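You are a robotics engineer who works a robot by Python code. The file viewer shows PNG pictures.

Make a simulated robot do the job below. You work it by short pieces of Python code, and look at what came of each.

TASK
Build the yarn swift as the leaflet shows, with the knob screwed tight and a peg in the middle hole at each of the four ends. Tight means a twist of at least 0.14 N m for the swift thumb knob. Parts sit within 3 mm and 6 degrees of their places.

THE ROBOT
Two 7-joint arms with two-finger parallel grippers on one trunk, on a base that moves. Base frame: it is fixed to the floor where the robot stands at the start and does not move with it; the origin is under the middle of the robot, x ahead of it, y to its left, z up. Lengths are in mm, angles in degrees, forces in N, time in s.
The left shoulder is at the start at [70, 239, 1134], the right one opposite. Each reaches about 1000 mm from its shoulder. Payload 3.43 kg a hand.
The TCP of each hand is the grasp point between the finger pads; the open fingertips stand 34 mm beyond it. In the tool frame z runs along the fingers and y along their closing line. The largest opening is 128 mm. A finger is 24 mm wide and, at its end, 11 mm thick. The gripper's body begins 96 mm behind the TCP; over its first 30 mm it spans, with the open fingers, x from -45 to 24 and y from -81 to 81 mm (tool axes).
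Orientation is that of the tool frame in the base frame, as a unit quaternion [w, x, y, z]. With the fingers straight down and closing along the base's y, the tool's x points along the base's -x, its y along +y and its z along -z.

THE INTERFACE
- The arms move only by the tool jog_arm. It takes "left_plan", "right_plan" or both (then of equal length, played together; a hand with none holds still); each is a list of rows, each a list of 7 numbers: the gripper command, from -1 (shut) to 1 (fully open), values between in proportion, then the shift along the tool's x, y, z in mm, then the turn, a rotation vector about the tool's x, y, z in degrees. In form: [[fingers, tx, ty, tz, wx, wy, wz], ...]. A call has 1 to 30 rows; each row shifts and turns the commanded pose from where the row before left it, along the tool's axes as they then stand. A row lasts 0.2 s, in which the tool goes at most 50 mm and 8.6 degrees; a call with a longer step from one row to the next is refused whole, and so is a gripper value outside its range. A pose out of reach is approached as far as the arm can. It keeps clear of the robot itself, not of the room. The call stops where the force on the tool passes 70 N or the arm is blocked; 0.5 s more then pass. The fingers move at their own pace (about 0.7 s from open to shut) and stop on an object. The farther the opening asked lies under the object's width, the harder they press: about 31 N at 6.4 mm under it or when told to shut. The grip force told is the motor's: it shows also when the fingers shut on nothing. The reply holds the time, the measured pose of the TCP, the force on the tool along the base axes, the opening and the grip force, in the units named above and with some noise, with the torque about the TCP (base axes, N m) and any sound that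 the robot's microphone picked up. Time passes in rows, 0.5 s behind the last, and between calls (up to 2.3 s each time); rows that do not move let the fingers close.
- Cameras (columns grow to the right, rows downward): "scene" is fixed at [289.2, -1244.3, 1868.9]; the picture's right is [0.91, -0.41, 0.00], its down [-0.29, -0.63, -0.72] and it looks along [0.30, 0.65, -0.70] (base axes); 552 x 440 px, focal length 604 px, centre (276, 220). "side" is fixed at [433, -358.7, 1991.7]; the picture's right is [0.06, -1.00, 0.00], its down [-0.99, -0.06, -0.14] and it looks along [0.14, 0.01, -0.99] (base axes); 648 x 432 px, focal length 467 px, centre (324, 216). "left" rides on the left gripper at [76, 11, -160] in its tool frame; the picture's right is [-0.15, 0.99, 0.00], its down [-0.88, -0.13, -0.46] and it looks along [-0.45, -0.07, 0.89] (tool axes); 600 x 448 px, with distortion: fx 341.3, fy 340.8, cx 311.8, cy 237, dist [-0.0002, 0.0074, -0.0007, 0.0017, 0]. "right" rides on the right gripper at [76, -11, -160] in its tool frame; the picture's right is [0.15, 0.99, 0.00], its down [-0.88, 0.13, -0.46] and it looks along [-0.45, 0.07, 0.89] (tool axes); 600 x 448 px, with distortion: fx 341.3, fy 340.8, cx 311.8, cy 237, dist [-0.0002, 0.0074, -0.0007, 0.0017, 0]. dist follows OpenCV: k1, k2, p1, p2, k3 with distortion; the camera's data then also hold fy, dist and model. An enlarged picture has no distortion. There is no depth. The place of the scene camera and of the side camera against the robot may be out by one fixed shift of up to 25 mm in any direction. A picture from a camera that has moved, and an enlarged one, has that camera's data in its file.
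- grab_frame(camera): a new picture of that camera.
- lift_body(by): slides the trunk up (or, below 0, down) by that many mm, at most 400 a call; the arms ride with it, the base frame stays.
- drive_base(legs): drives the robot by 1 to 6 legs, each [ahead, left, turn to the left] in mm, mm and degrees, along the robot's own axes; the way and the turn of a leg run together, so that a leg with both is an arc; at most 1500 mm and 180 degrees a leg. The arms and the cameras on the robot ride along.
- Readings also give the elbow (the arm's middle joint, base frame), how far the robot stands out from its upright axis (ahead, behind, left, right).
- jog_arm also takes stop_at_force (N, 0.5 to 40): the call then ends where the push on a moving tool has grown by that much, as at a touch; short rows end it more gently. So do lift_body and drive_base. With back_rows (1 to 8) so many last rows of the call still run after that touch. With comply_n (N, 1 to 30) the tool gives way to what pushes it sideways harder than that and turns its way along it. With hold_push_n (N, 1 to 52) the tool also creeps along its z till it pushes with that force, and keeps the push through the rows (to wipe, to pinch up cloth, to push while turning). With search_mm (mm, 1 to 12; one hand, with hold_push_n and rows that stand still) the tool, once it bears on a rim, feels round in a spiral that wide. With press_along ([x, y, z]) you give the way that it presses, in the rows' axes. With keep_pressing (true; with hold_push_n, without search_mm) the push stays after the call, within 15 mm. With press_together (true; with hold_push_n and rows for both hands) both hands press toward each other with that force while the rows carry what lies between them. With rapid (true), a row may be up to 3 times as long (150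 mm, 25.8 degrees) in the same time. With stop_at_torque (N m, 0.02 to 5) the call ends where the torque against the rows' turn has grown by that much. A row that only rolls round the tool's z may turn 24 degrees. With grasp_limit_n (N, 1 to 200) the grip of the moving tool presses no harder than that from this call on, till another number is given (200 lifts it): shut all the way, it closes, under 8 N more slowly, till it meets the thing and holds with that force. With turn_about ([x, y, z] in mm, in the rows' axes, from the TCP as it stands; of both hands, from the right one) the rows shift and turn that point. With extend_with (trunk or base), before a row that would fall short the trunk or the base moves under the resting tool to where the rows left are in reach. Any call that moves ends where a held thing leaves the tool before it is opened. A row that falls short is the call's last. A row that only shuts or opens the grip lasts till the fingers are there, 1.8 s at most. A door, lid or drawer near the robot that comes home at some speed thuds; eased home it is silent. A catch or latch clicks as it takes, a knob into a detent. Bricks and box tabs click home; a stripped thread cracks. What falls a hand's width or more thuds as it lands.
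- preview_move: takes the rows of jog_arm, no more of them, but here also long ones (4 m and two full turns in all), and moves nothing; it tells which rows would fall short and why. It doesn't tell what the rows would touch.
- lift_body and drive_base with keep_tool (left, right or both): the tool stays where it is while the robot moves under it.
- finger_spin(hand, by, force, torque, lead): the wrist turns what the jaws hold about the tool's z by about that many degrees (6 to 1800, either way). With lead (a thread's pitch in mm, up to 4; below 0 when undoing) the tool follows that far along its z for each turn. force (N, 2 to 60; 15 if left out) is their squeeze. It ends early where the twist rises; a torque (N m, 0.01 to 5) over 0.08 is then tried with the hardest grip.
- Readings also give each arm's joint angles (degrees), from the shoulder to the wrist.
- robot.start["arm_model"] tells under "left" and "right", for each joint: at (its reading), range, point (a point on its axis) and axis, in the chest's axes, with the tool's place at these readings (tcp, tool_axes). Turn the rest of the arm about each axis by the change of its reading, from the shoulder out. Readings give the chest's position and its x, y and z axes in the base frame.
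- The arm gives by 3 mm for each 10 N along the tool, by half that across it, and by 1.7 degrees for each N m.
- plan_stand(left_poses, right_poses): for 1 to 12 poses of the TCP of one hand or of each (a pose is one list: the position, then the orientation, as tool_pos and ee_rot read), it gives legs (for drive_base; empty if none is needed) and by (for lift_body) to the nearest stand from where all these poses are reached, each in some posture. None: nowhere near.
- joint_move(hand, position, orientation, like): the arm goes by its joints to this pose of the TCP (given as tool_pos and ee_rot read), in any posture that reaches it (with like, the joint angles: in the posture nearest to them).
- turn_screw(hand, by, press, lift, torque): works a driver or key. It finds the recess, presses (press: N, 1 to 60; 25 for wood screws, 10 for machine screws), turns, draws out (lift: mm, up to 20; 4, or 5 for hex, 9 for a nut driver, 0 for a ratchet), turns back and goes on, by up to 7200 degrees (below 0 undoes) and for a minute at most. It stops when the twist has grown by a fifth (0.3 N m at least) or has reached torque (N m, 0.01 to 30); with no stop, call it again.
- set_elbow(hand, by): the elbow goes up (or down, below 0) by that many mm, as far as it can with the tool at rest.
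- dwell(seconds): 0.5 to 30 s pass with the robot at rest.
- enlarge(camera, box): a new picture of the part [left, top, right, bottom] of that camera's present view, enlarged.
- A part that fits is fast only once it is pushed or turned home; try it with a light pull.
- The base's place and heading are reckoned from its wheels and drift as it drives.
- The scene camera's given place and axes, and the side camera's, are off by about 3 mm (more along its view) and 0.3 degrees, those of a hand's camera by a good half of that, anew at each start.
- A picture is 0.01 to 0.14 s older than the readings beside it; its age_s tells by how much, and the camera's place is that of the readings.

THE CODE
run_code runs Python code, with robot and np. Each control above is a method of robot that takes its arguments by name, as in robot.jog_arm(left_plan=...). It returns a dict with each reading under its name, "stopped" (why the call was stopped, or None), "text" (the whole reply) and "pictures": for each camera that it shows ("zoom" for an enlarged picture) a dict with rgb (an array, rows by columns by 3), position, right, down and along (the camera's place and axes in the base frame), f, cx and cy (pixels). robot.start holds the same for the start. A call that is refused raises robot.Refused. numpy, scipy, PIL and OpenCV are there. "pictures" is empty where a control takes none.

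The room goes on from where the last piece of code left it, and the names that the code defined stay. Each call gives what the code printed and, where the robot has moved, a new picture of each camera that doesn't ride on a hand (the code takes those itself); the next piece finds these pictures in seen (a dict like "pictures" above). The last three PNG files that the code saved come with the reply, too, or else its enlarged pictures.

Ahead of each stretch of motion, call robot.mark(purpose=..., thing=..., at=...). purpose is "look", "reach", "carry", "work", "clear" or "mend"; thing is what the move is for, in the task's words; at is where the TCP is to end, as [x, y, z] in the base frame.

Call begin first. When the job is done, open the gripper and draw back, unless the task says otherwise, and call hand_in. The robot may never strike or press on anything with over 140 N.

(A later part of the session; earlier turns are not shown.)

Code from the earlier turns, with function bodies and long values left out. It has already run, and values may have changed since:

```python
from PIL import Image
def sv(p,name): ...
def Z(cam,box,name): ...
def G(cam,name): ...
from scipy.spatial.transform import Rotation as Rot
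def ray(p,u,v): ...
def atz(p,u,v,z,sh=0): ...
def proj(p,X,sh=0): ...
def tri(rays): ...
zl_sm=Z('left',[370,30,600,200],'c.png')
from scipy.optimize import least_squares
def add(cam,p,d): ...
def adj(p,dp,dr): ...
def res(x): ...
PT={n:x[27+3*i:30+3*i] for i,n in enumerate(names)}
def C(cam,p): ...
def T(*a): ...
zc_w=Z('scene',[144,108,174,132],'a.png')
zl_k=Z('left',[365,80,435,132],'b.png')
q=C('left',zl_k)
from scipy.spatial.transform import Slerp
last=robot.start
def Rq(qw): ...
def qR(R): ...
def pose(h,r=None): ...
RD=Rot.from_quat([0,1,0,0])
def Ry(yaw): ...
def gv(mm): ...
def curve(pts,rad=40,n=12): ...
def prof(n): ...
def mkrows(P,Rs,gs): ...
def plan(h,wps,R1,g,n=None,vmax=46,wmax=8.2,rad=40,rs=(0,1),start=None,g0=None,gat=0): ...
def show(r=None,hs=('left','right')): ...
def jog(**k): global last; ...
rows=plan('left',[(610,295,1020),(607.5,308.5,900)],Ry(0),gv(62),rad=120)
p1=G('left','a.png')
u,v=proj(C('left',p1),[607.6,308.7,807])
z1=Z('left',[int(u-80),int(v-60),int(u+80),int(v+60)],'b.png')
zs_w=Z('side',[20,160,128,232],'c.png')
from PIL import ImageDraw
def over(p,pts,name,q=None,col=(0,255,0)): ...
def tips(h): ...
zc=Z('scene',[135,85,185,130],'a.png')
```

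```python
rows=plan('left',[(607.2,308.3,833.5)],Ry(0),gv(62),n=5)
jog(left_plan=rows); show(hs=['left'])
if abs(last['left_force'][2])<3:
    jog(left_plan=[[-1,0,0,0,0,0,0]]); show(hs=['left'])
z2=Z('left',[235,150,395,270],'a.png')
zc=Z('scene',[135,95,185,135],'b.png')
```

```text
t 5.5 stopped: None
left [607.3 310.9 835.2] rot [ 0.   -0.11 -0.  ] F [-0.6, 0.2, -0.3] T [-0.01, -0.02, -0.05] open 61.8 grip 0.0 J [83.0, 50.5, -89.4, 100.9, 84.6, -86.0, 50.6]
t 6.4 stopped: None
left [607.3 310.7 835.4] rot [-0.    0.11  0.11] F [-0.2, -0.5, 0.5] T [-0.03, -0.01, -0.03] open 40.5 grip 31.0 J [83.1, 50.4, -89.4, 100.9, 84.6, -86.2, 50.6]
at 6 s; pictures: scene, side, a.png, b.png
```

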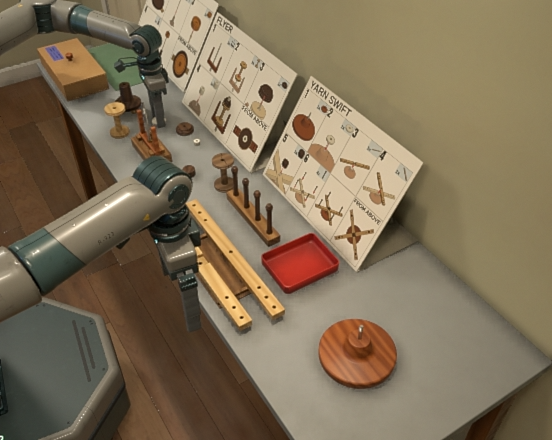

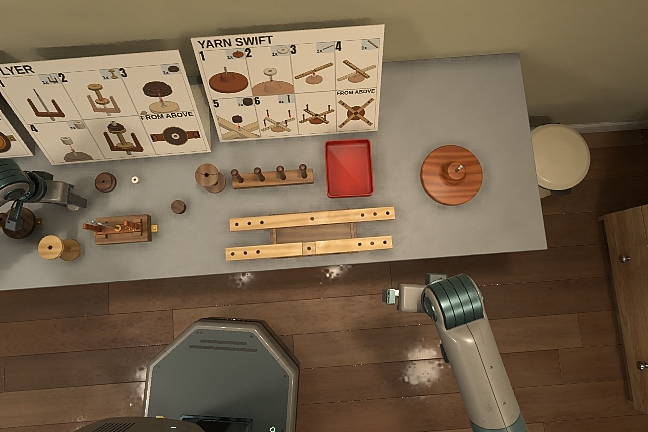

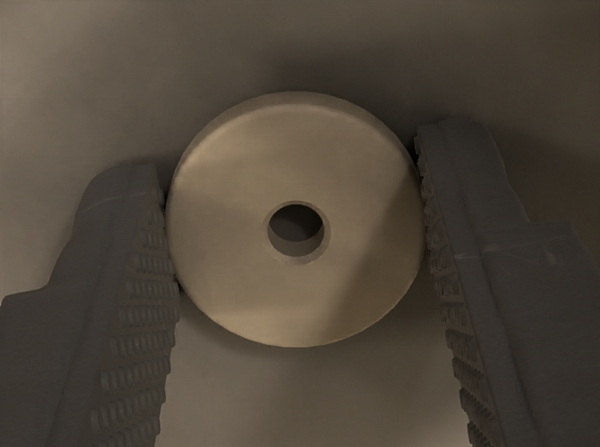

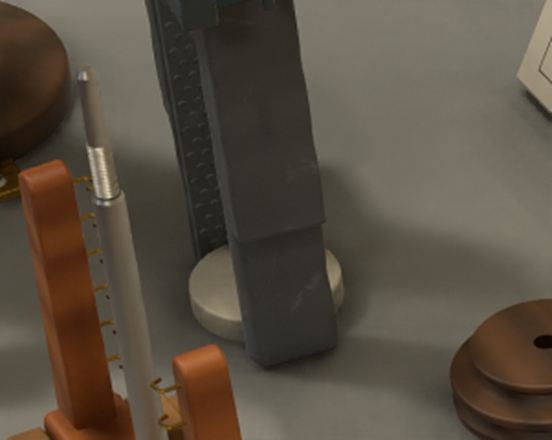

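```python
cmd={'left':(np.array([607.3,309.9,834.7]),Ry(0)),'right':(np.array([421.5,-553.4,1052.5]),Ry(0))}
def adv(h,rows):
    p,R=cmd[h]
    for r in rows: p=p+R.apply(r[1:4]); R=R*Rot.from_rotvec(r[4:],degrees=True)
    cmd[h]=(p,R)
def jog(**k):
    global last
    last=robot.jog_arm(**k)
    for h in('left','right'):
        if h+'_plan' in k:
            if last['stopped'] or 'hold_push_n' in k or 'comply_n' in k or 'turn_about' in k: cmd[h]=pose(h)
            else: adv(h,k[h+'_plan'])
    return last
def P(h,wps,R1,g,**k): return plan(h,wps,R1,g,start=cmd[h],**k)
robot.mark(purpose='carry',thing='washer',at=[737,-671,897])
rows=P('left',[(615,310,1020),(560,-100,1020)],Ry(0),-1,rad=110)
print(len(rows),robot.preview_move(left_plan=rows)['text'])
jog(left_plan=rows); show(hs=['left'])
z3=Z('left',[235,150,395,270],'a.png')
```

```text
15 every row is in reach
t 9.9 stopped: None
left [ 557.7 -100.4 1021.5] rot [0.11 0.11 0.11] F [0.7, 0.3, -0.5] T [0.04, 0.0, -0.02] open 40.5 grip 31.2 J [100.4, 3.3, -84.3, 87.0, 100.0, -96.6, 84.8]
at 10 s; pictures: scene, side, a.png
```

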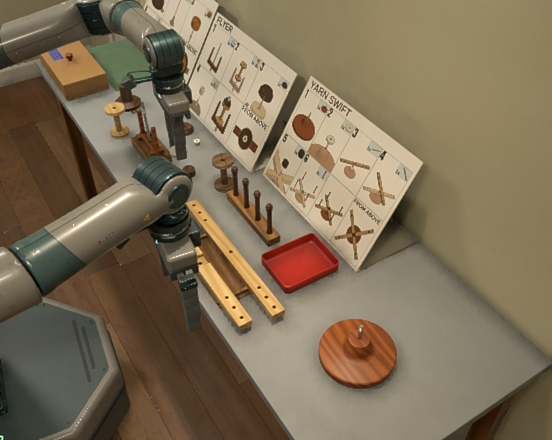

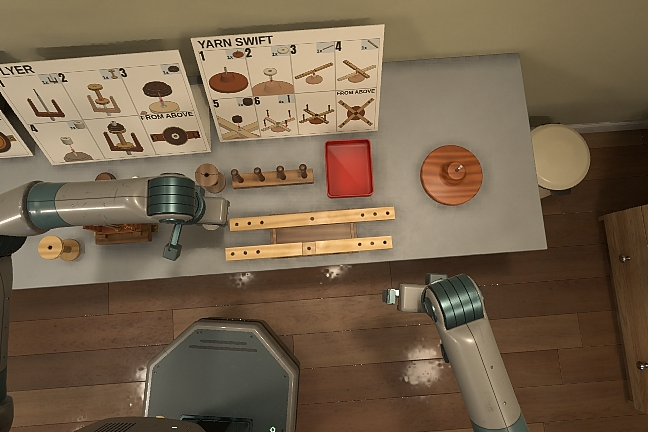

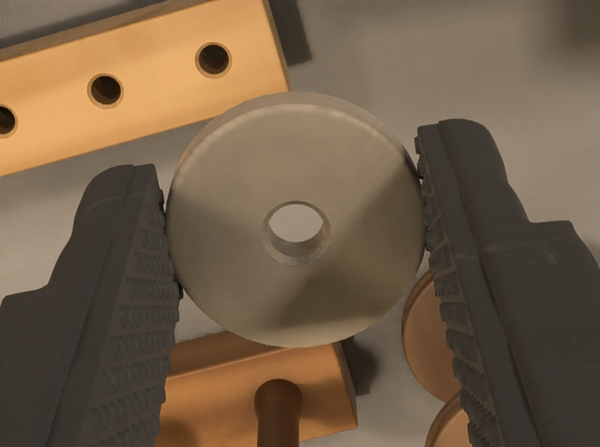

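```python
pl2=G('left','c.png')
last=robot.drive_base(legs=[[180,-540,0]]); print(last['text'])
for h in cmd: cmd[h]=pose(h)
p4=G('left','a.png'); z4=Z('left',[200,90,400,240],'b.png')
```

```text
t: 13.3
left_tool_pos: [736.0, -634.6, 1022.6]
left_ee_rot: [0.0, 0.004, 1.0, -0.001]
left_force: [0.3, -0.3, -0.9]
left_ft_torque: [-0.05, 0.01, -0.03]
left_opening: 40.5
left_grasp_force: 30.9
left_joint angles: [100.4, 3.5, -84.3, 87.1, 99.9, -96.6, 84.8]
left_elbow: [673.4, -303.9, 1215.9]
right_tool_pos: [592.9, -1085.9, 1054.3]
right_ee_rot: [-0.002, 0.005, 1.0, 0.0]
right_force: [0.3, 0.5, -0.2]
right_ft_torque: [0.02, 0.0, 0.02]
right_opening: 127.8
right_grasp_force: 0.0
right_joint angles: [4.0, 107.7, 5.2, 111.5, 109.8, -91.9, 22.0]
right_elbow: [263.5, -1179.4, 1272.6]
trunk travel left (down, up): [-615.0, 325.0]
robot x, y, heading: [176.7, -530.5, -0.6]
stands out: [603.0, 299.0, 308.0, 728.0]
chest position: [181.6, -532.0, 1135.0]
chest axes: [[0.9999, -0.0104, -0.0029], [0.0104, 0.9999, 0.0011], [0.0029, -0.0011, 1.0]]
at 13 s; pictures: scene, side, c.png, a.png, b.png
```

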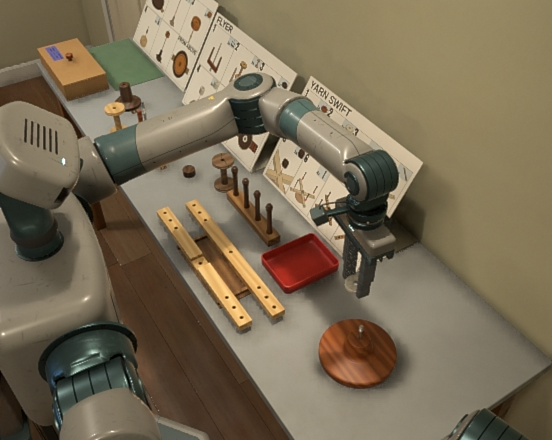

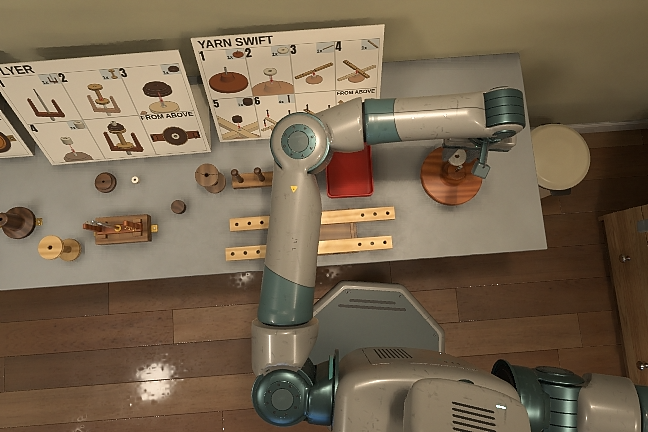

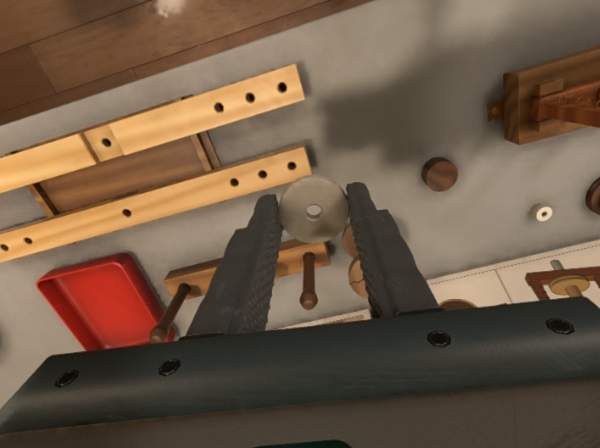

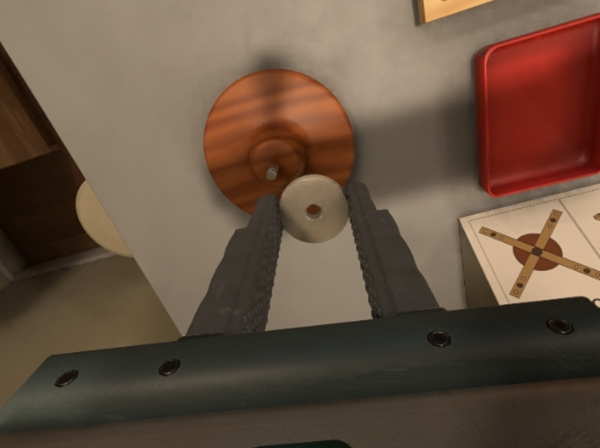

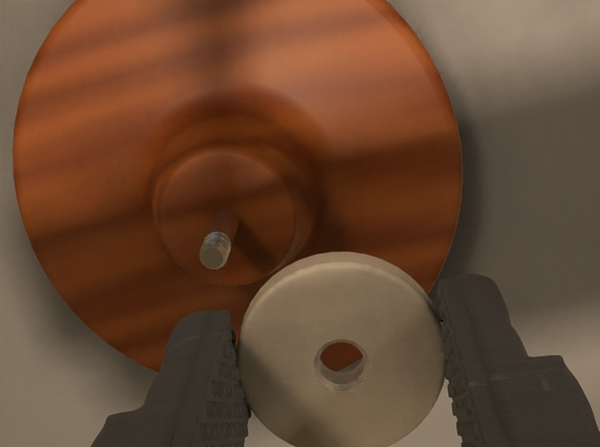

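```python
zs5=Z('side',[436,148,481,178],'a.png')
zc5=Z('scene',[320,272,400,336],'b.png')
zl5=Z('left',[252,160,352,235],'c.png')
```

```text
at 13 s; pictures: a.png, b.png, c.png
```

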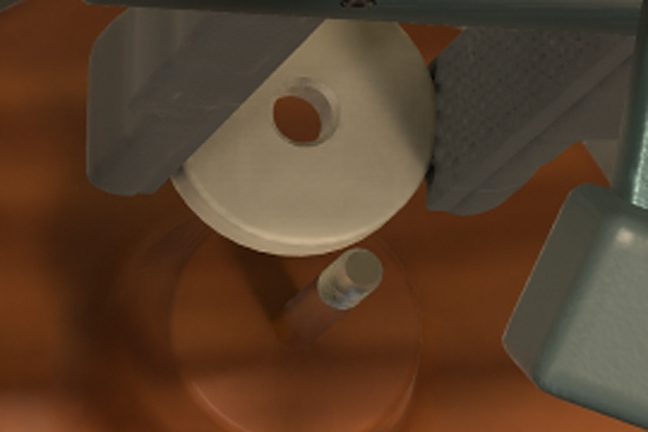

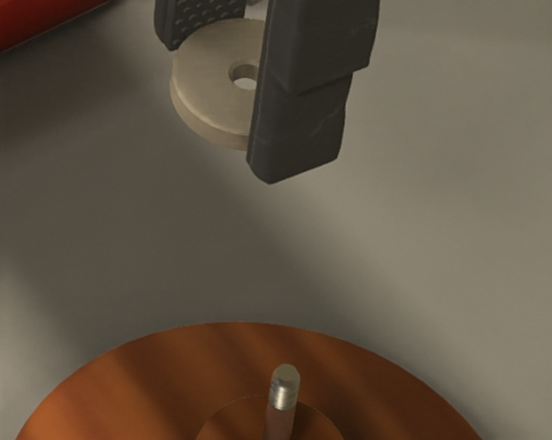

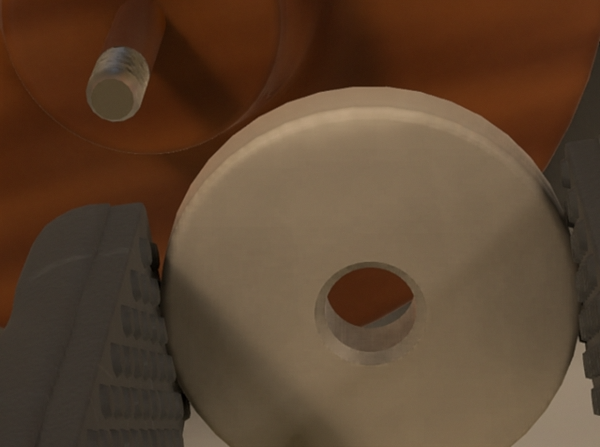

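```python
W,e=T(('side',zs5,307,111),('scene',zc5,246.5,74)); print(W,e)
Tp,e=T(('side',zs5,361,270),('scene',zc5,286,372)); print(Tp,e)
print('fixed cams: tip - washer',Tp-W, ' washer - tcp',W-pose('left')[0])
p,R=pose('left')
for dz in (28,29.3,30.5):
    w=atz(zl5,371,313.5,p[2]-dz); t=atz(zl5,112,98,p[2]-dz+(Tp-W)[2]); print(dz,w-p,t,t-w,'dia',np.linalg.norm(atz(zl5,165,313.5,w[2])-atz(zl5,578,313.5,w[2])),np.linalg.norm(atz(zl5,327,313.5,w[2]-1)-atz(zl5,415,313.5,w[2]-1)),np.linalg.norm(atz(zl5,86,95,t[2])-atz(zl5,141,95,t[2])))
print(np.linalg.norm(atz(C('side',zs5),434,118,W[2])-W)*2)
```

```text
[ 735.25 -634.56  996.12] [0.41, 0.41]
[ 736.64 -670.41  901.99] [0.14, 0.14]
fixed cams: tip - washer [  1.39 -35.85 -94.12]  washer - tcp [ -0.75   0.04 -26.48]
28 [  2.35   0.78 -28.  ] [ 739.45 -670.82  900.48] [  1.11 -37.   -94.12] dia 41.01182453331619 8.785558039877563 7.810782030011337
29.3 [  2.9   0.7 -29.3] [ 739.82 -671.04  899.18] [  0.93 -37.14 -94.12] dia 41.29831229201212 8.846601468267988 7.84701729615745
30.5 [  3.4    0.62 -30.5 ] [ 740.16 -671.25  897.98] [  0.76 -37.28 -94.12] dia 41.562762530808364 8.902949248320583 7.880465234138617
39.55824716694448
at 13 s; pictures: none, as the robot has not moved
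```

```python
p,R=pose('left')
tgt=p+np.array([1.2,-36.3,-82]); print(tgt)
jog(left_plan=P('left',[tgt+[0,0,35],tgt],R,-1,n=6,rad=25)); show(hs=['left'])
zs6=Z('side',[436,148,481,178],'a.png')
zc6=Z('scene',[335,305,385,345],'b.png')
zl6=Z('left',[262,165,362,240],'c.png')
```

```text
[ 737.2 -670.9  940.6]
t 15.0 stopped: None
left [ 736.4 -672.2  940.1] rot [-0.69 -0.    0.11] F [0.1, -1.0, 0.0] T [-0.02, 0.02, 0.01] open 40.5 grip 30.9 J [93.9, -1.0, -88.3, 84.3, 93.6, -92.0, 85.4]
at 15 s; pictures: scene, side, a.png, b.png, c.png
```

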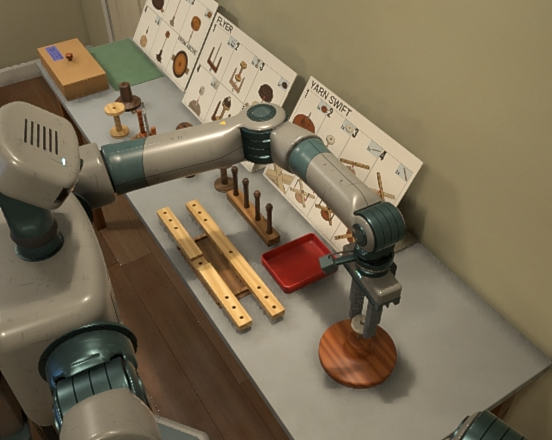

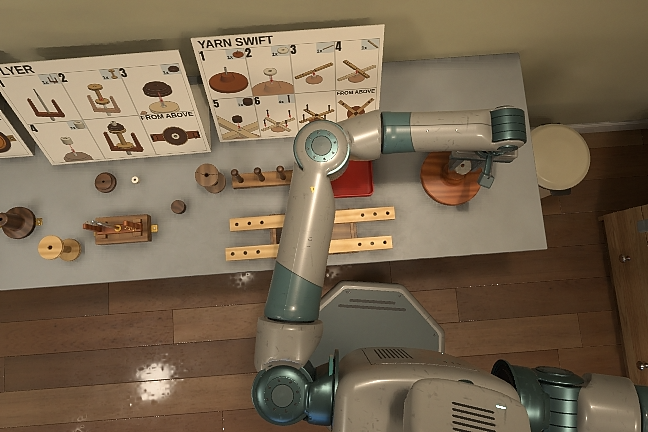

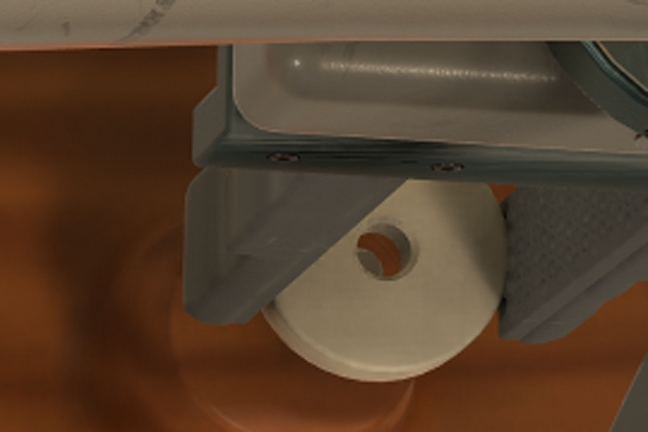

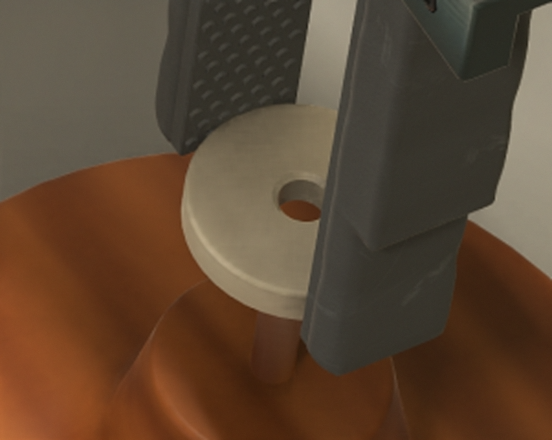

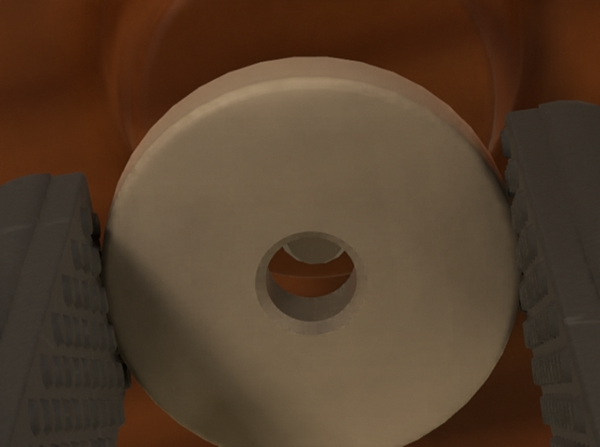

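```python
W,e=T(('side',zs6,387,250),('scene',zc6,301.5,199.5)); print(W,e,Tp-W)
p,R=pose('left')
w=atz(zl6,311,283.5,p[2]-28); t=atz(zl6,314,231,p[2]-28+(Tp-W)[2]); print(t-w)
```

```text
[ 737.04 -671.46  913.  ] [0.15, 0.15] [ -0.4    1.05 -11.01]
[ -1.22   0.59 -11.01]
at 15 s; pictures: none, as the robot has not moved
```

```python
def rel(h,steps,g,rots=None):
    R=cmd[h][1]; rows=[]
    for i,s in enumerate(steps):
        w=R.inv().apply(rots[i]) if rots else np.zeros(3)
        rows.append([float(g)]+list(map(float,R.inv().apply(np.array(s,float))))+list(map(float,w))); R=R*Rot.from_rotvec(w,degrees=True)
    return rows
r=jog(left_plan=rel('left',[(-0.6,0.8,-1)]+[(0,0,-3)]*3+[(0,0,-5)]*6+[(0,0,-2)]*3,-1),stop_at_force=4); show(hs=['left']); print(r['text'])
zc7=Z('scene',[335,315,385,355],'b.png')
zl7=Z('left',[262,165,362,240],'c.png')
```

```text
t 18.4 stopped: stopped in row 13 (left hand): the force on the tool changed by as much as was asked; the commanded pose now lies on the row's line, as far along as the tool got
left [ 737.  -673.5  897.4] rot [-0.57 -0.    0.23] F [-1.2, 1.6, -0.4] T [0.02, 0.01, 0.02] open 40.5 grip 31.0 J [91.0, -1.0, -91.3, 84.5, 91.0, -88.8, 85.6]
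t: 18.4
left_tool_pos: [737.0, -673.5, 897.4]
left_ee_rot: [0.0, 0.005, 1.0, 0.002]
left_force: [-1.2, 1.6, -0.4]
left_ft_torque: [0.02, 0.01, 0.02]
left_opening: 40.5
left_grasp_force: 31.0
left_joint angles: [91.0, -1.0, -91.3, 84.5, 91.0, -88.8, 85.6]
left_elbow: [679.1, -338.4, 1142.4]
right_tool_pos: [593.6, -1087.9, 1053.0]
right_ee_rot: [-0.002, 0.005, 1.0, 0.001]
right_force: [-0.7, 1.3, -0.3]
right_ft_torque: [-0.01, 0.0, 0.01]
right_opening: 127.8
right_grasp_force: 0.0
right_joint angles: [4.0, 107.6, 5.2, 111.4, 109.7, -91.9, 21.9]
right_elbow: [264.0, -1176.2, 1269.1]
left joints allow a turn about the tool's z of: [250.0, -90.0]
trunk travel left (down, up): [-615.0, 325.0]
robot x, y, heading: [176.7, -530.5, -0.6]
stands out: [605.0, 299.0, 299.0, 730.0]
chest position: [181.0, -533.6, 1132.8]
chest axes: [[0.9999, -0.0103, -0.0033], [0.0103, 0.9999, 0.0023], [0.0033, -0.0023, 1.0]]
stopped in row 13 (left hand): the force on the tool changed by as much as was asked; the commanded pose now lies on the row's line, as far along as the tool got
at 18 s; pictures: scene, side, b.png, c.png
```

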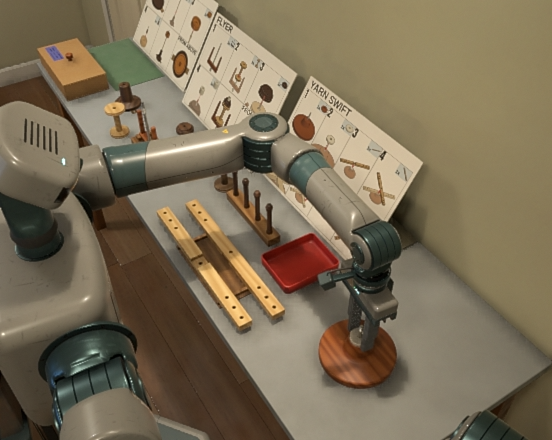

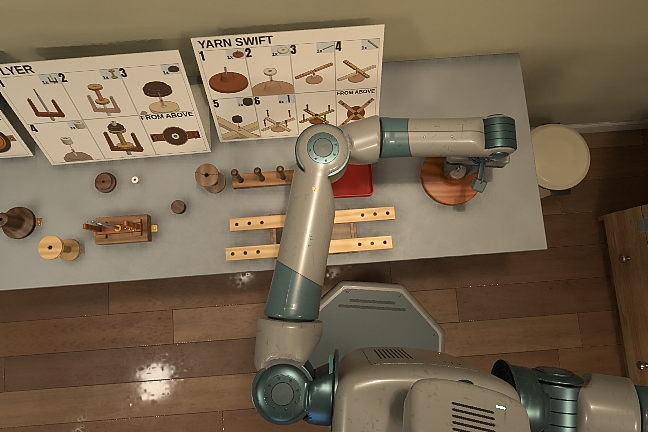

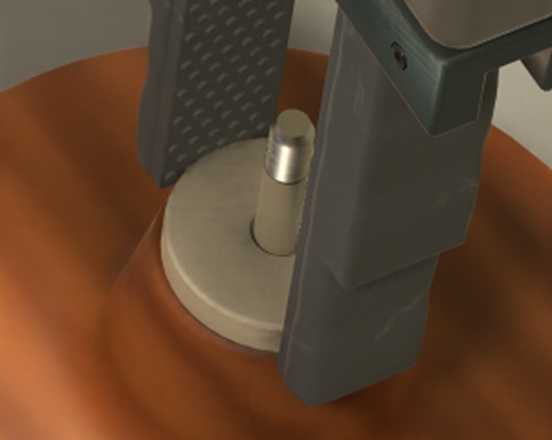

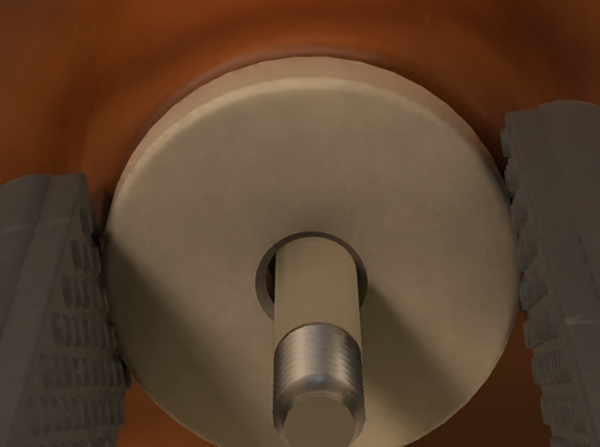

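```python
ax=PT['A6']-PT['A1']; ax[2]=0; ax/=np.linalg.norm(ax); angA=np.degrees(np.arctan2(ax[1],ax[0])); print(angA)
bx=PT['B6']-PT['B1']; bx[2]=0; bx/=np.linalg.norm(bx); print(np.degrees(np.arctan2(bx[1],bx[0])))
gA=PT['Ac']+38*ax; print(gA)
for yaw,g in((angA,gA),(angA+180,PT['Ac']-38*ax)):
    rr=P('right',[(g[0],g[1]-10,1010),(g[0],g[1],905)],Ry(yaw),gv(52),rad=110,rs=(0,.85))
    print(yaw,len(rr))
ll=P('left',[(737,-673.5,1020),(612,25,1020),(610.5,34,900)],Ry(0),gv(56),rad=70)
print(len(ll))
n=len(ll)
rr=P('right',[(gA[0],gA[1]-10,1010),(gA[0],gA[1],905)],Ry(angA),gv(52),rad=110,rs=(0,.85),n=n)
print(robot.preview_move(left_plan=ll,right_plan=rr)['text'])
```

```text
-82.29355838878462
-82.36281853736007
[ 527.77 -348.94  820.87]
-82.29355838878462 21
97.70644161121538 23
23
right hand would fall short: row 13, 14, 15, 16, 17, 18, 19, 20, 21, 22 (row 13: joint 1, 2 at its end (1 is at the shoulder); short by 27.0 mm and 3.0 degrees; the last pose is in reach with the trunk moved by 100.0 mm; with extend_with the robot looks for a place from which the rows are in reach)
at 18 s; pictures: scene, side
```

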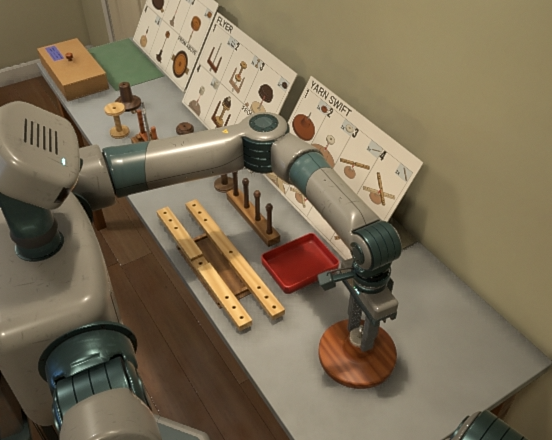

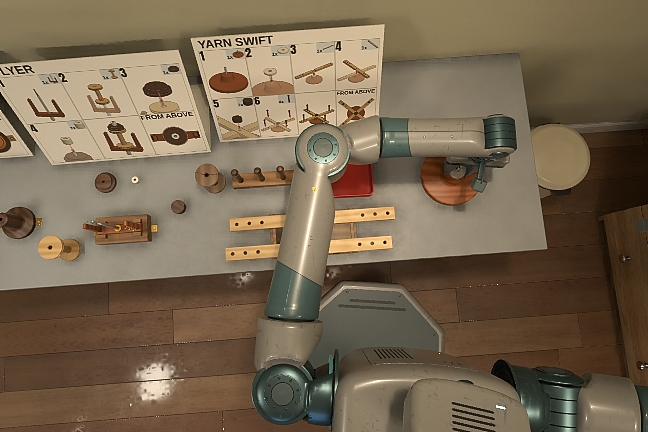

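```python
def prev(h,poses):
    p,R=cmd[h]; Ps=[p]+[np.array(a,float) for a,_ in poses]; Rs=[R]+[Ry(y) if np.isscalar(y) else y for _,y in poses]
    r=robot.preview_move(**{h+'_plan':mkrows(Ps,Rs,[-1]*len(poses))}); return r['text']
post=np.array([736.8,-671.5,0])
for yaw,s in((angA,1),(angA+180,-1)):
    g=PT['Ac']+s*38*ax; b=PT['Bc']+s*38*ax; t=post+s*38*ax
    print(yaw,prev('left',[((737,-673,980),0),((g[0],g[1],960),yaw),((g[0],g[1],848),yaw),((g[0],g[1],970),yaw),((t[0],t[1],970),yaw),((t[0],t[1],903),yaw),((t[0],t[1],970),yaw),((b[0],b[1],960),yaw),((b[0],b[1],848),yaw),((b[0],b[1],990),yaw),((775,-666,980),7.7),((775,-666,903),7.7)]))
print(prev('left',[((737,-673,1080),0),((896,-650,1040),0),((896,-650,970),0),((896,-650,1080),0),((758,-830,1080),0),((758,-830,970),0),((758,-830,1080),0),((578,-692,1080),0),((578,-692,970),0)]))
```

```text
-82.29355838878462 left hand would fall short: row 2, 3, 4 (row 2: joint 4 at its end (1 is at the shoulder); short by 34.0 mm and 7.0 degrees; another posture of the arm reaches the last pose; with extend_with the robot looks for a place from which the rows are in reach)
97.70644161121538 left hand would fall short: row 2, 3, 4, 5, 9, 10 (row 2: joint 4, 7 at its end (1 is at the shoulder); short by 74.0 mm and 16.0 degrees; another posture of the arm reaches the last pose; with extend_with the robot looks for a place from which the rows are in reach)
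left hand would fall short: row 5, 6, 7 (row 5: joint 2 at its end (1 is at the shoulder); short by 57.0 mm and 0.0 degrees; another posture of the arm reaches the last pose; with extend_with the robot looks for a place from which the rows are in reach)
at 18 s; pictures: scene, side
```

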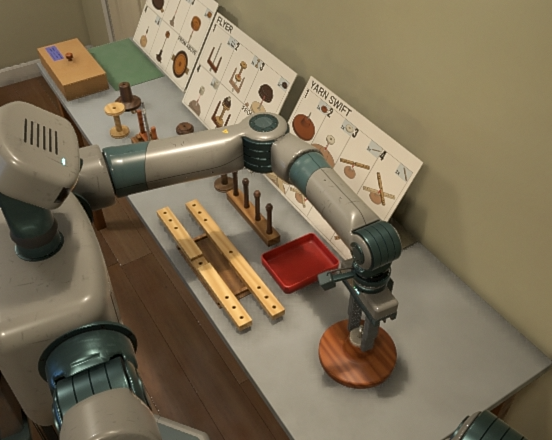

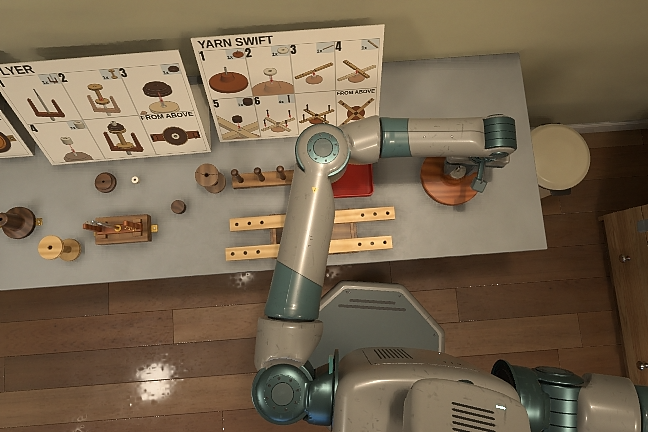

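```python
AM=robot.start['arm_model']
def fk(h,q,r=None):
    r=r or last; m=AM[h]; R=np.eye(3); t=np.zeros(3); pts=[]
    for i in range(7):
        p=np.array(m['point'][i]); a=np.array(m['axis'][i]); a=a/np.linalg.norm(a)
        pts.append(R@p+t)
        Ri=Rot.from_rotvec(a*np.radians(q[i]-m['at'][i])).as_matrix()
        t=R@(p-Ri@p)+t; R=R@Ri
    A=np.array(r['chest axes']).T; c=np.array(r['chest position'])
    return A@(R@np.array(m['tcp'])+t)+c, Rot.from_matrix(A@R@np.array(m['tool_axes']).T), [A@p+c for p in pts]
print(fk('left',last['left_joint angles'])[0],last['left_tool_pos'])
def ik(h,p,R,q0,ez=None):
    lo,hi=np.array(AM[h]['range']).T
    def f(q):
        a,b,pts=fk(h,q); r=list(a-p)+list((b*R.inv()).as_rotvec()*300)+list((q-q0)*0.002)
        if ez: r.append((pts[3][2]-ez)*.1)
        return r
    s=least_squares(f,np.clip(q0,lo+1,hi-1),bounds=(lo,hi)); return s.x,s.cost
qr0=np.array(last['right_joint angles'])
for q0 in ([90,10,90,90,90,-90,0],[90,10,-90,90,90,-90,0]):
  for yaw,s in((angA,1),(angA+180,-1)):
    g=PT['Ac']+s*38*ax
    q,c=ik('right',np.array([g[0],g[1],1000]),Ry(yaw),np.array(q0,float),1160); print(yaw,q,c)
    if c<1:
        for t in np.linspace(0,1,7):
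            a,b,pts=fk('right',qr0+(q-qr0)*t); print('   ',a,b.apply([0,0,1]),'elbow',pts[3])
        for tp,y in (([*(post+s*38*ax)[:2],905],yaw),([775,-666,905],7.7)):
            print('  at post',ik('right',np.array(tp),Ry(y),q,1160))
```

```text
[ 732.96 -670.06  897.48] [737.0, -673.5, 897.4]
-82.29355838878462 [170.   147.   139.96 144.    33.67 -62.05 136.23] 100337.36429237525
97.70644161121538 [  92.82  -22.27  -76.01   93.25   93.42 -102.72   17.92] 0.05822552767673165
    [  588.18 -1085.04  1054.28] [ 0. -0. -1.] elbow [  263.54 -1178.65  1267.52]
    [  609.92 -1047.79   952.12] [ 0.02  0.32 -0.95] elbow [  281.99 -1198.39  1110.58]
    [ 669.96 -919.93  888.83] [-0.05  0.55 -0.83] elbow [  374.7  -1153.14   986.24]
    [ 718.16 -734.78  894.29] [-0.2   0.63 -0.75] elbow [  504.51 -1050.14   935.57]
    [ 707.15 -539.35  947.32] [-0.32  0.52 -0.79] elbow [ 617.64 -905.59  968.22]
    [ 628.52 -377.1   996.56] [-0.28  0.28 -0.92] elbow [ 666.65 -741.81 1059.12]
    [ 517.57 -273.62 1000.  ] [-0.  0. -1.] elbow [ 630.02 -583.4  1159.99]
  at post (array([ 94.32,  29.28, -94.56, 108.33,  92.82, -86.49, -19.49]), np.float64(0.009788951929710103))
  at post (array([ 94.44,  31.12, -95.16, 101.17,  93.19, -86.46,  61.49]), np.float64(0.010889733318571721))
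-82.29355838878462 [ 140.36  -16.95 -114.6   105.12  141.06  -49.93  172.  ] 380.4137121321741
97.70644161121538 [  92.82  -22.27  -76.01   93.25   93.42 -102.72   17.92] 0.0035000345383465366
    [  588.18 -1085.04  1054.28] [ 0. -0. -1.] elbow [  263.54 -1178.65  1267.52]
    [  609.92 -1047.79   952.12] [ 0.02  0.32 -0.95] elbow [  281.99 -1198.39  1110.58]
    [ 669.96 -919.93  888.84] [-0.05  0.55 -0.83] elbow [  374.7  -1153.14   986.24]
    [ 718.16 -734.77  894.29] [-0.2   0.63 -0.75] elbow [  504.51 -1050.14   935.58]
    [ 707.15 -539.34  947.33] [-0.32  0.52 -0.79] elbow [ 617.65 -905.59  968.22]
    [ 628.52 -377.1   996.57] [-0.28  0.28 -0.92] elbow [ 666.66 -741.81 1059.13]
    [ 517.57 -273.62 1000.  ] [-0.  0. -1.] elbow [ 630.02 -583.41 1160.  ]
  at post (array([ 94.32,  29.28, -94.56, 108.33,  92.82, -86.49, -19.49]), np.float64(0.009788679559900024))
  at post (array([ 94.44,  31.12, -95.16, 101.17,  93.19, -86.46,  61.49]), np.float64(0.010889486159365183))
at 18 s; pictures: none, as the robot has not moved
```

```python
def prevT(h,poses,dz): return prev(h,[((a[0],a[1],a[2]-dz),y) for a,y in poses])
for dz in (100,150):
    yaw=angA; g=PT['Ac']+38*ax; b=PT['Bc']+38*ax; t=post+38*ax
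    print(dz,'L',prevT('left',[((600,-480,960),yaw/2),((g[0],g[1],900),yaw),((g[0],g[1],848),yaw),((g[0],g[1],900),yaw),((600,-400,960),yaw),((t[0],t[1],970),yaw),((t[0],t[1],903),yaw),((t[0],t[1],970),yaw),((b[0],b[1],930),yaw),((b[0],b[1],848),yaw),((b[0],b[1],990),yaw),((775,-666,980),7.7),((775,-666,903),7.7),((737,-671,1000),0),((611,34,1000),0),((611,34,836),0),((611,34,1000),0),((737,-671,1000),70),((737,-671,920),70)],dz))
    yaw=angA+180; g=PT['Ac']-38*ax; b=PT['Bc']-38*ax; t=post-38*ax
    print(dz,'R',prevT('right',[((590,-1050,930),10),((570,-800,930),30),((g[0],g[1],900),yaw),((g[0],g[1],848),yaw),((g[0],g[1],970),yaw),((t[0],t[1],970),yaw),((t[0],t[1],903),yaw),((t[0],t[1],970),yaw),((b[0],b[1],930),yaw),((b[0],b[1],848),yaw),((b[0],b[1],990),yaw),((775,-666,980),7.7),((775,-666,903),7.7)],dz))
    print(dz,'R hold',prevT('right',[((737,-671,1000),0),((737,-671,930),0)],dz))
```

```text
Traceback (most recent call last):
  File "code25", line 4, in <module>
    print(dz,'L',prevT('left',[((600,-480,960),yaw/2),((g[0],g[1],900),yaw),((g[0],g[1],848),yaw),((g[0],g[1],900),yaw),((600,-400,960),yaw),((t[0],t[1],970),yaw),((t[0],t[1],903),yaw),((t[0],t[1],970),yaw),((b[0],b[1],930),yaw),((b[0],b[1],848),yaw),((b[0],b[1],990),yaw),((775,-666,980),7.7),((775,-666,903),7.7),((737,-671,1000),0),((611,34,1000),0),((611,34,836),0),((611,34,1000),0),((737,-671,1000),70),((737,-671,920),70)],dz))
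                 ~~~~~^^^^^^^^^^^^^^^^^^^^^^^^^^^^^^^^^^^^^^^^^^^^^^^^^^^^^^^^^^^^^^^^^^^^^^^^^^^^^^^^^^^^^^^^^^^^^^^^^^^^^^^^^^^^^^^^^^^^^^^^^^^^^^^^^^^^^^^^^^^^^^^^^^^^^^^^^^^^^^^^^^^^^^^^^^^^^^^^^^^^^^^^^^^^^^^^^^^^^^^^^^^^^^^^^^^^^^^^^^^^^^^^^^^^^^^^^^^^^^^^^^^^^^^^^^^^^^^^^^^^^^^^^^^^^^^^^^^^^^^^^^^^^^^^^^^^^^^^^^^^^^^^^^^^^^^^^^^^^^^^^^^^^^^^^^^^^^^^^^^^^^^^^^^^^^^^^^^^^^^^^^^^^^^^^^^^^^^^^^^^^^^^^^^^^^^^^^^^^^^^^^^^^^^^^^^
  File "code25", line 1, in prevT
    def prevT(h,poses,dz): return prev(h,[((a[0],a[1],a[2]-dz),y) for a,y in poses])
                                  ~~~~^^^^^^^^^^^^^^^^^^^^^^^^^^^^^^^^^^^^^^^^^^^^^^
  File "code23", line 3, in prev
    r=robot.preview_move(**{h+'_plan':mkrows(Ps,Rs,[-1]*len(poses))}); return r['text']
Refused: row 19 goes too far
at 18 s; pictures: scene, side
```

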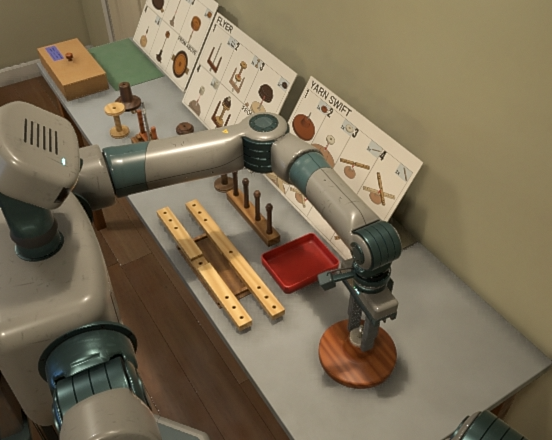

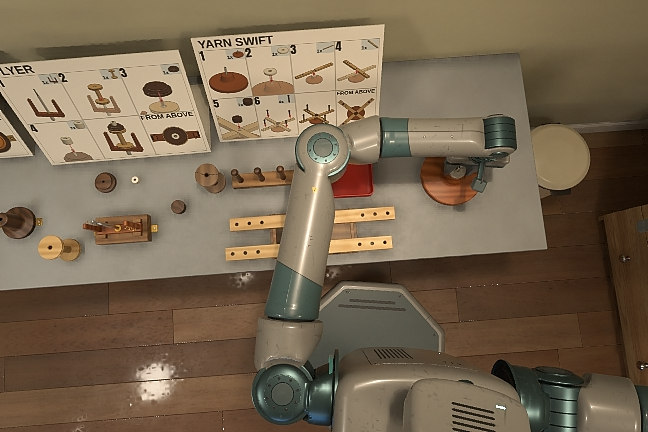

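```python
for dz in (100,150):
    yaw=angA; g=PT['Ac']+38*ax; b=PT['Bc']+38*ax; t=post+38*ax
    print(dz,'L',prevT('left',[((600,-480,960),yaw/2),((g[0],g[1],900),yaw),((g[0],g[1],848),yaw),((g[0],g[1],900),yaw),((600,-400,960),yaw),((t[0],t[1],970),yaw),((t[0],t[1],903),yaw),((t[0],t[1],970),yaw),((b[0],b[1],930),yaw),((b[0],b[1],848),yaw),((b[0],b[1],990),yaw),((775,-666,980),7.7),((775,-666,903),7.7)],dz))
    yaw=angA+180; g=PT['Ac']-38*ax; b=PT['Bc']-38*ax; t=post-38*ax
    poses=[((590,-1050,930),10),((570,-800,930),30),((g[0],g[1],900),yaw),((g[0],g[1],848),yaw),((g[0],g[1],970),yaw),((t[0],t[1],970),yaw),((t[0],t[1],903),yaw),((t[0],t[1],970),yaw),((b[0],b[1],930),yaw),((b[0],b[1],848),yaw),((b[0],b[1],990),yaw),((775,-666,980),7.7),((775,-666,903),7.7)]
    p,R=cmd['right']; rr=mkrows([p]+[np.array(a,float)-[0,0,dz] for a,_ in poses],[R]+[Ry(y) for _,y in poses],[0]*13)
    p,R=cmd['left']; ll=mkrows([p]+[np.array([611,34,950-dz],float)]*13,[R]+[Ry(0)]*13,[-1]*13)
    print(dz,'R',robot.preview_move(left_plan=ll,right_plan=rr)['text'])
```

```text
100 L left hand would fall short: row 2, 4 (row 2: joint 4 at its end (1 is at the shoulder); short by 26.0 mm and 7.0 degrees; another posture of the arm reaches the last pose; with extend_with the robot looks for a place from which the rows are in reach)
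100 R right hand would fall short: row 3, 4, 5, 6, 7, 8, 9, 10, 11, 12, 13 (row 3: joint 1, 2 at its end (1 is at the shoulder); short by 447.0 mm and 57.0 degrees; the last pose is in reach with the trunk moved by 250.0 mm; with extend_with the robot looks for a place from which the rows are in reach)
150 L every row is in reach
150 R right hand would fall short: row 3, 4, 5, 6, 7, 8, 9, 10, 11, 12, 13 (row 3: joint 1, 2 at its end (1 is at the shoulder); short by 487.0 mm and 63.0 degrees; the last pose is in reach with the trunk moved by 200.0 mm; with extend_with the robot looks for a place from which the rows are in reach)
at 18 s; pictures: scene, side
```

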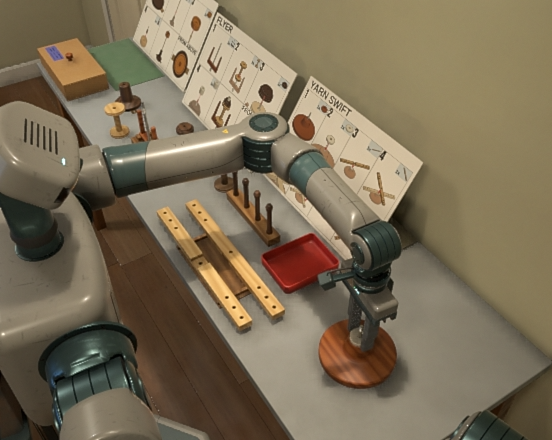

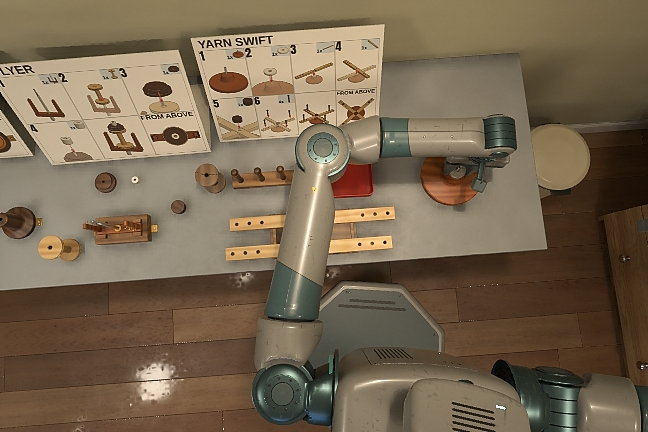

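```python
robot.mark(purpose='clear',thing='washer',at=[737,-673,1057])
jog(left_plan=[[gv(54),0,0,0,0,0,0]])
last=robot.lift_body(by=160); show()
for h in cmd: cmd[h]=pose(h)
gA=PT['Ac']+38*ax
rows=P('left',[(570,-420,960),(gA[0],gA[1],890)],Ry(angA),gv(54),rad=60,rs=(0,.9))
t=robot.preview_move(left_plan=rows)['text']; print(len(rows),t)
if t.startswith('every'):
    robot.mark(purpose='reach',thing='lower arm',at=[gA[0],gA[1],849])
    jog(left_plan=rows); show(hs=['left'])
    p8=G('left','a.png'); z8=Z('left',[190,0,440,250],'b.png'); zc8=Z('scene',[175,215,255,280],'c.png')
```

```text
t 21.7 stopped: None
left [ 736.8 -673.4 1055.1] rot [-0.69  0.11  0.23] F [0.2, 0.6, -0.5] T [-0.04, 0.01, -0.01] open 53.7 grip 0.1 J [90.8, -0.9, -91.3, 84.8, 90.8, -88.8, 85.7]
right [  593.4 -1088.2  1210.9] rot [-0.57  0.23  0.12] F [-0.3, -0.8, -0.7] T [0.01, 0.01, -0.02] open 127.8 grip 0.1 J [4.1, 107.6, 5.0, 111.6, 109.6, -91.8, 22.0]
14 every row is in reach
t 25.2 stopped: None
left [ 526.3 -348.   889.4] rot [-82.46  -0.03  -0.49] F [0.2, 0.2, -0.4] T [-0.03, -0.01, 0.0] open 53.7 grip 0.1 J [77.5, 43.8, -113.3, 141.8, 58.3, -77.9, 21.4]
at 25 s; pictures: scene, side, a.png, b.png, c.png
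```

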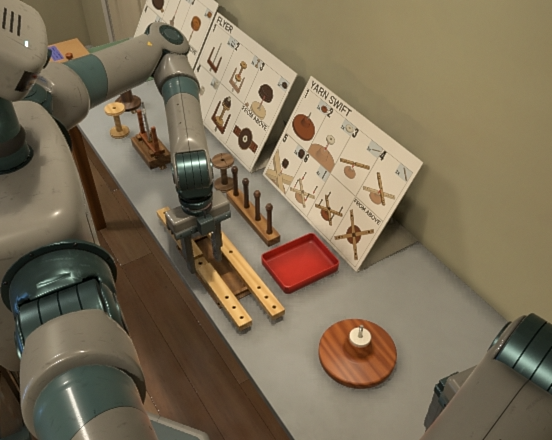

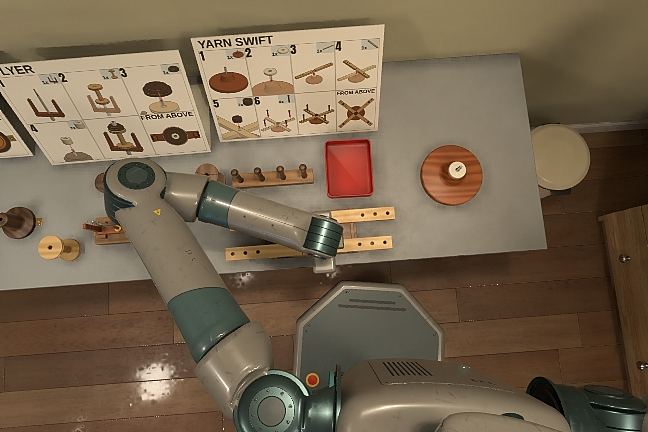

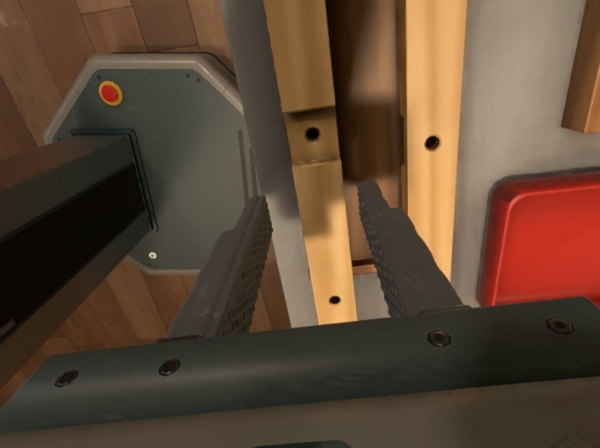

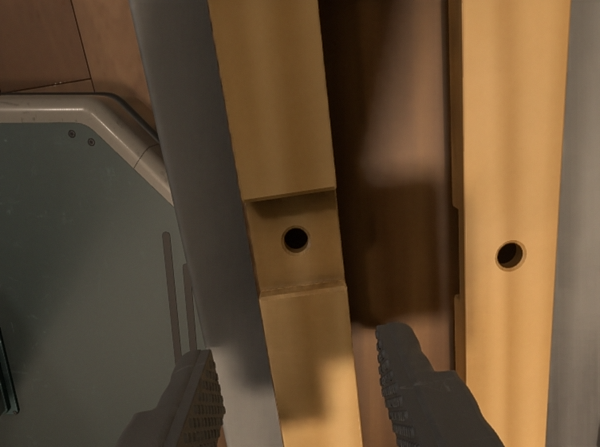

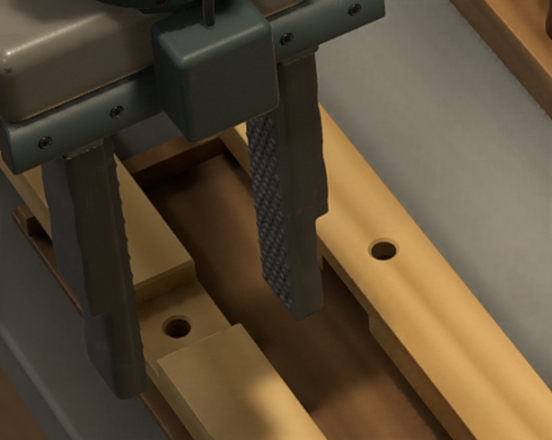

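```python
def totool(X,h='left'):
    p,R=pose(h); return R.inv().apply(np.array(X)-p)
for nm,pp,uv,z in [('Ac',z8,(296,239),821),('Bc',z8,(510,256),830),('A4',p8,(335,300),830),('n1',z8,(245,201),830),('n2',z8,(335,187),830),('n3',z8,(260,297),830),('n4',z8,(346,286),830),('e1',z8,(208,0),830),('e2',z8,(318,0),830),('e3',p8,(319,323),830),('e4',p8,(357,320),830)]:
    X=atz(pp,*uv,z); print(nm,X,totool(X),PT.get(nm))
over(zc8,tips('left'),'c.png',C('scene',zc8))
zs_b2=Z('side',[400,138,508,210],'a.png'); zc_b2=Z('scene',[335,315,385,355],'b.png')
```

```text
Ac [ 527.7  -312.19  821.  ] [35.9   6.12 68.1 ] [ 522.67 -311.28  820.87]
Bc [ 603.1  -317.43  830.  ] [20.72 80.18 59.18] [ 597.82 -315.07  829.98]
A4 [ 543.84 -439.74  830.  ] [-92.74   5.38  60.18] [ 539.68 -438.31  830.49]
n1 [ 510.58 -297.71  830.  ] [52.42 -8.95 58.96] None
n2 [ 540.99 -293.7   830.  ] [52.41 21.72 58.95] None
n3 [ 514.32 -330.85  830.  ] [19.08 -9.59 59.25] None
n4 [ 545.5  -327.27  830.  ] [18.53 21.79 59.23] None
e1 [ 502.53 -241.19  830.  ] [109.51  -9.51  58.48] None
e2 [ 535.11 -241.64  830.  ] [104.78  22.72  58.5 ] None
e3 [ 530.97 -463.37  830.  ] [-114.48  -10.48   60.38] None
e4 [ 562.32 -460.62  830.  ] [-115.86   20.96   60.37] None
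at 25 s; pictures: c.png, a.png, b.png
```

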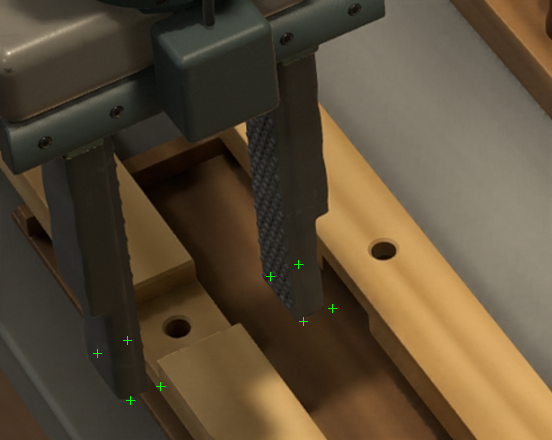

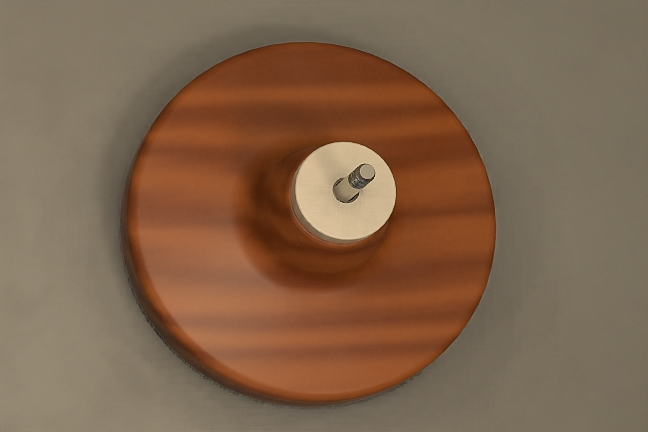

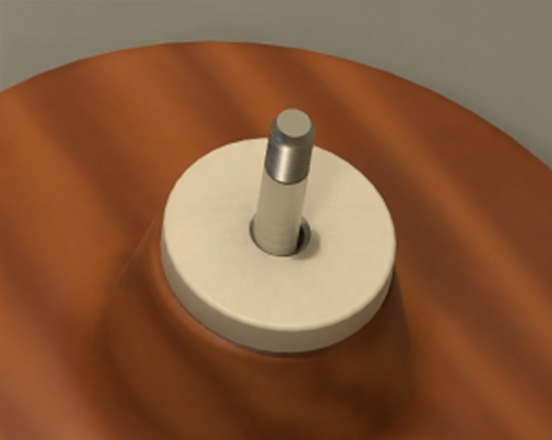

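```python
p,R=cmd['left']
tg=p+R.apply([-1,5.3,0]); tg[2]=849
jog(left_plan=P('left',[tg+[0,0,22],tg],Ry(angA),gv(54),n=4,rad=10)); show(hs=['left'])
z9=Z('left',[190,60,440,250],'a.png')
X=atz(z9,*proj(z9,[527.7,-312.2,821]),821); print(proj(z9,X))
jog(left_plan=[[-1,0,0,0,0,0,0]]); show(hs=['left'])
z10=Z('left',[190,60,440,250],'b.png'); zc10=Z('scene',[175,225,255,290],'c.png')
```

```text
t 26.4 stopped: None
left [ 533.4 -349.   849.4] rot [-82.46   0.05  -0.41] F [0.0, -0.2, 0.3] T [-0.03, 0.01, 0.0] open 53.7 grip 0.1 J [73.4, 42.9, -114.7, 136.7, 54.0, -75.4, 19.4]
[265.19 196.55]
t 27.3 stopped: None
left [ 533.7 -349.2  849.4] rot [-82.46   0.05  -0.41] F [0.2, 0.3, 2.6] T [0.11, -0.01, 0.04] open 31.5 grip 31.5 J [73.4, 42.9, -114.7, 136.6, 54.3, -75.3, 19.2]
at 27 s; pictures: scene, side, a.png, b.png, c.png
```

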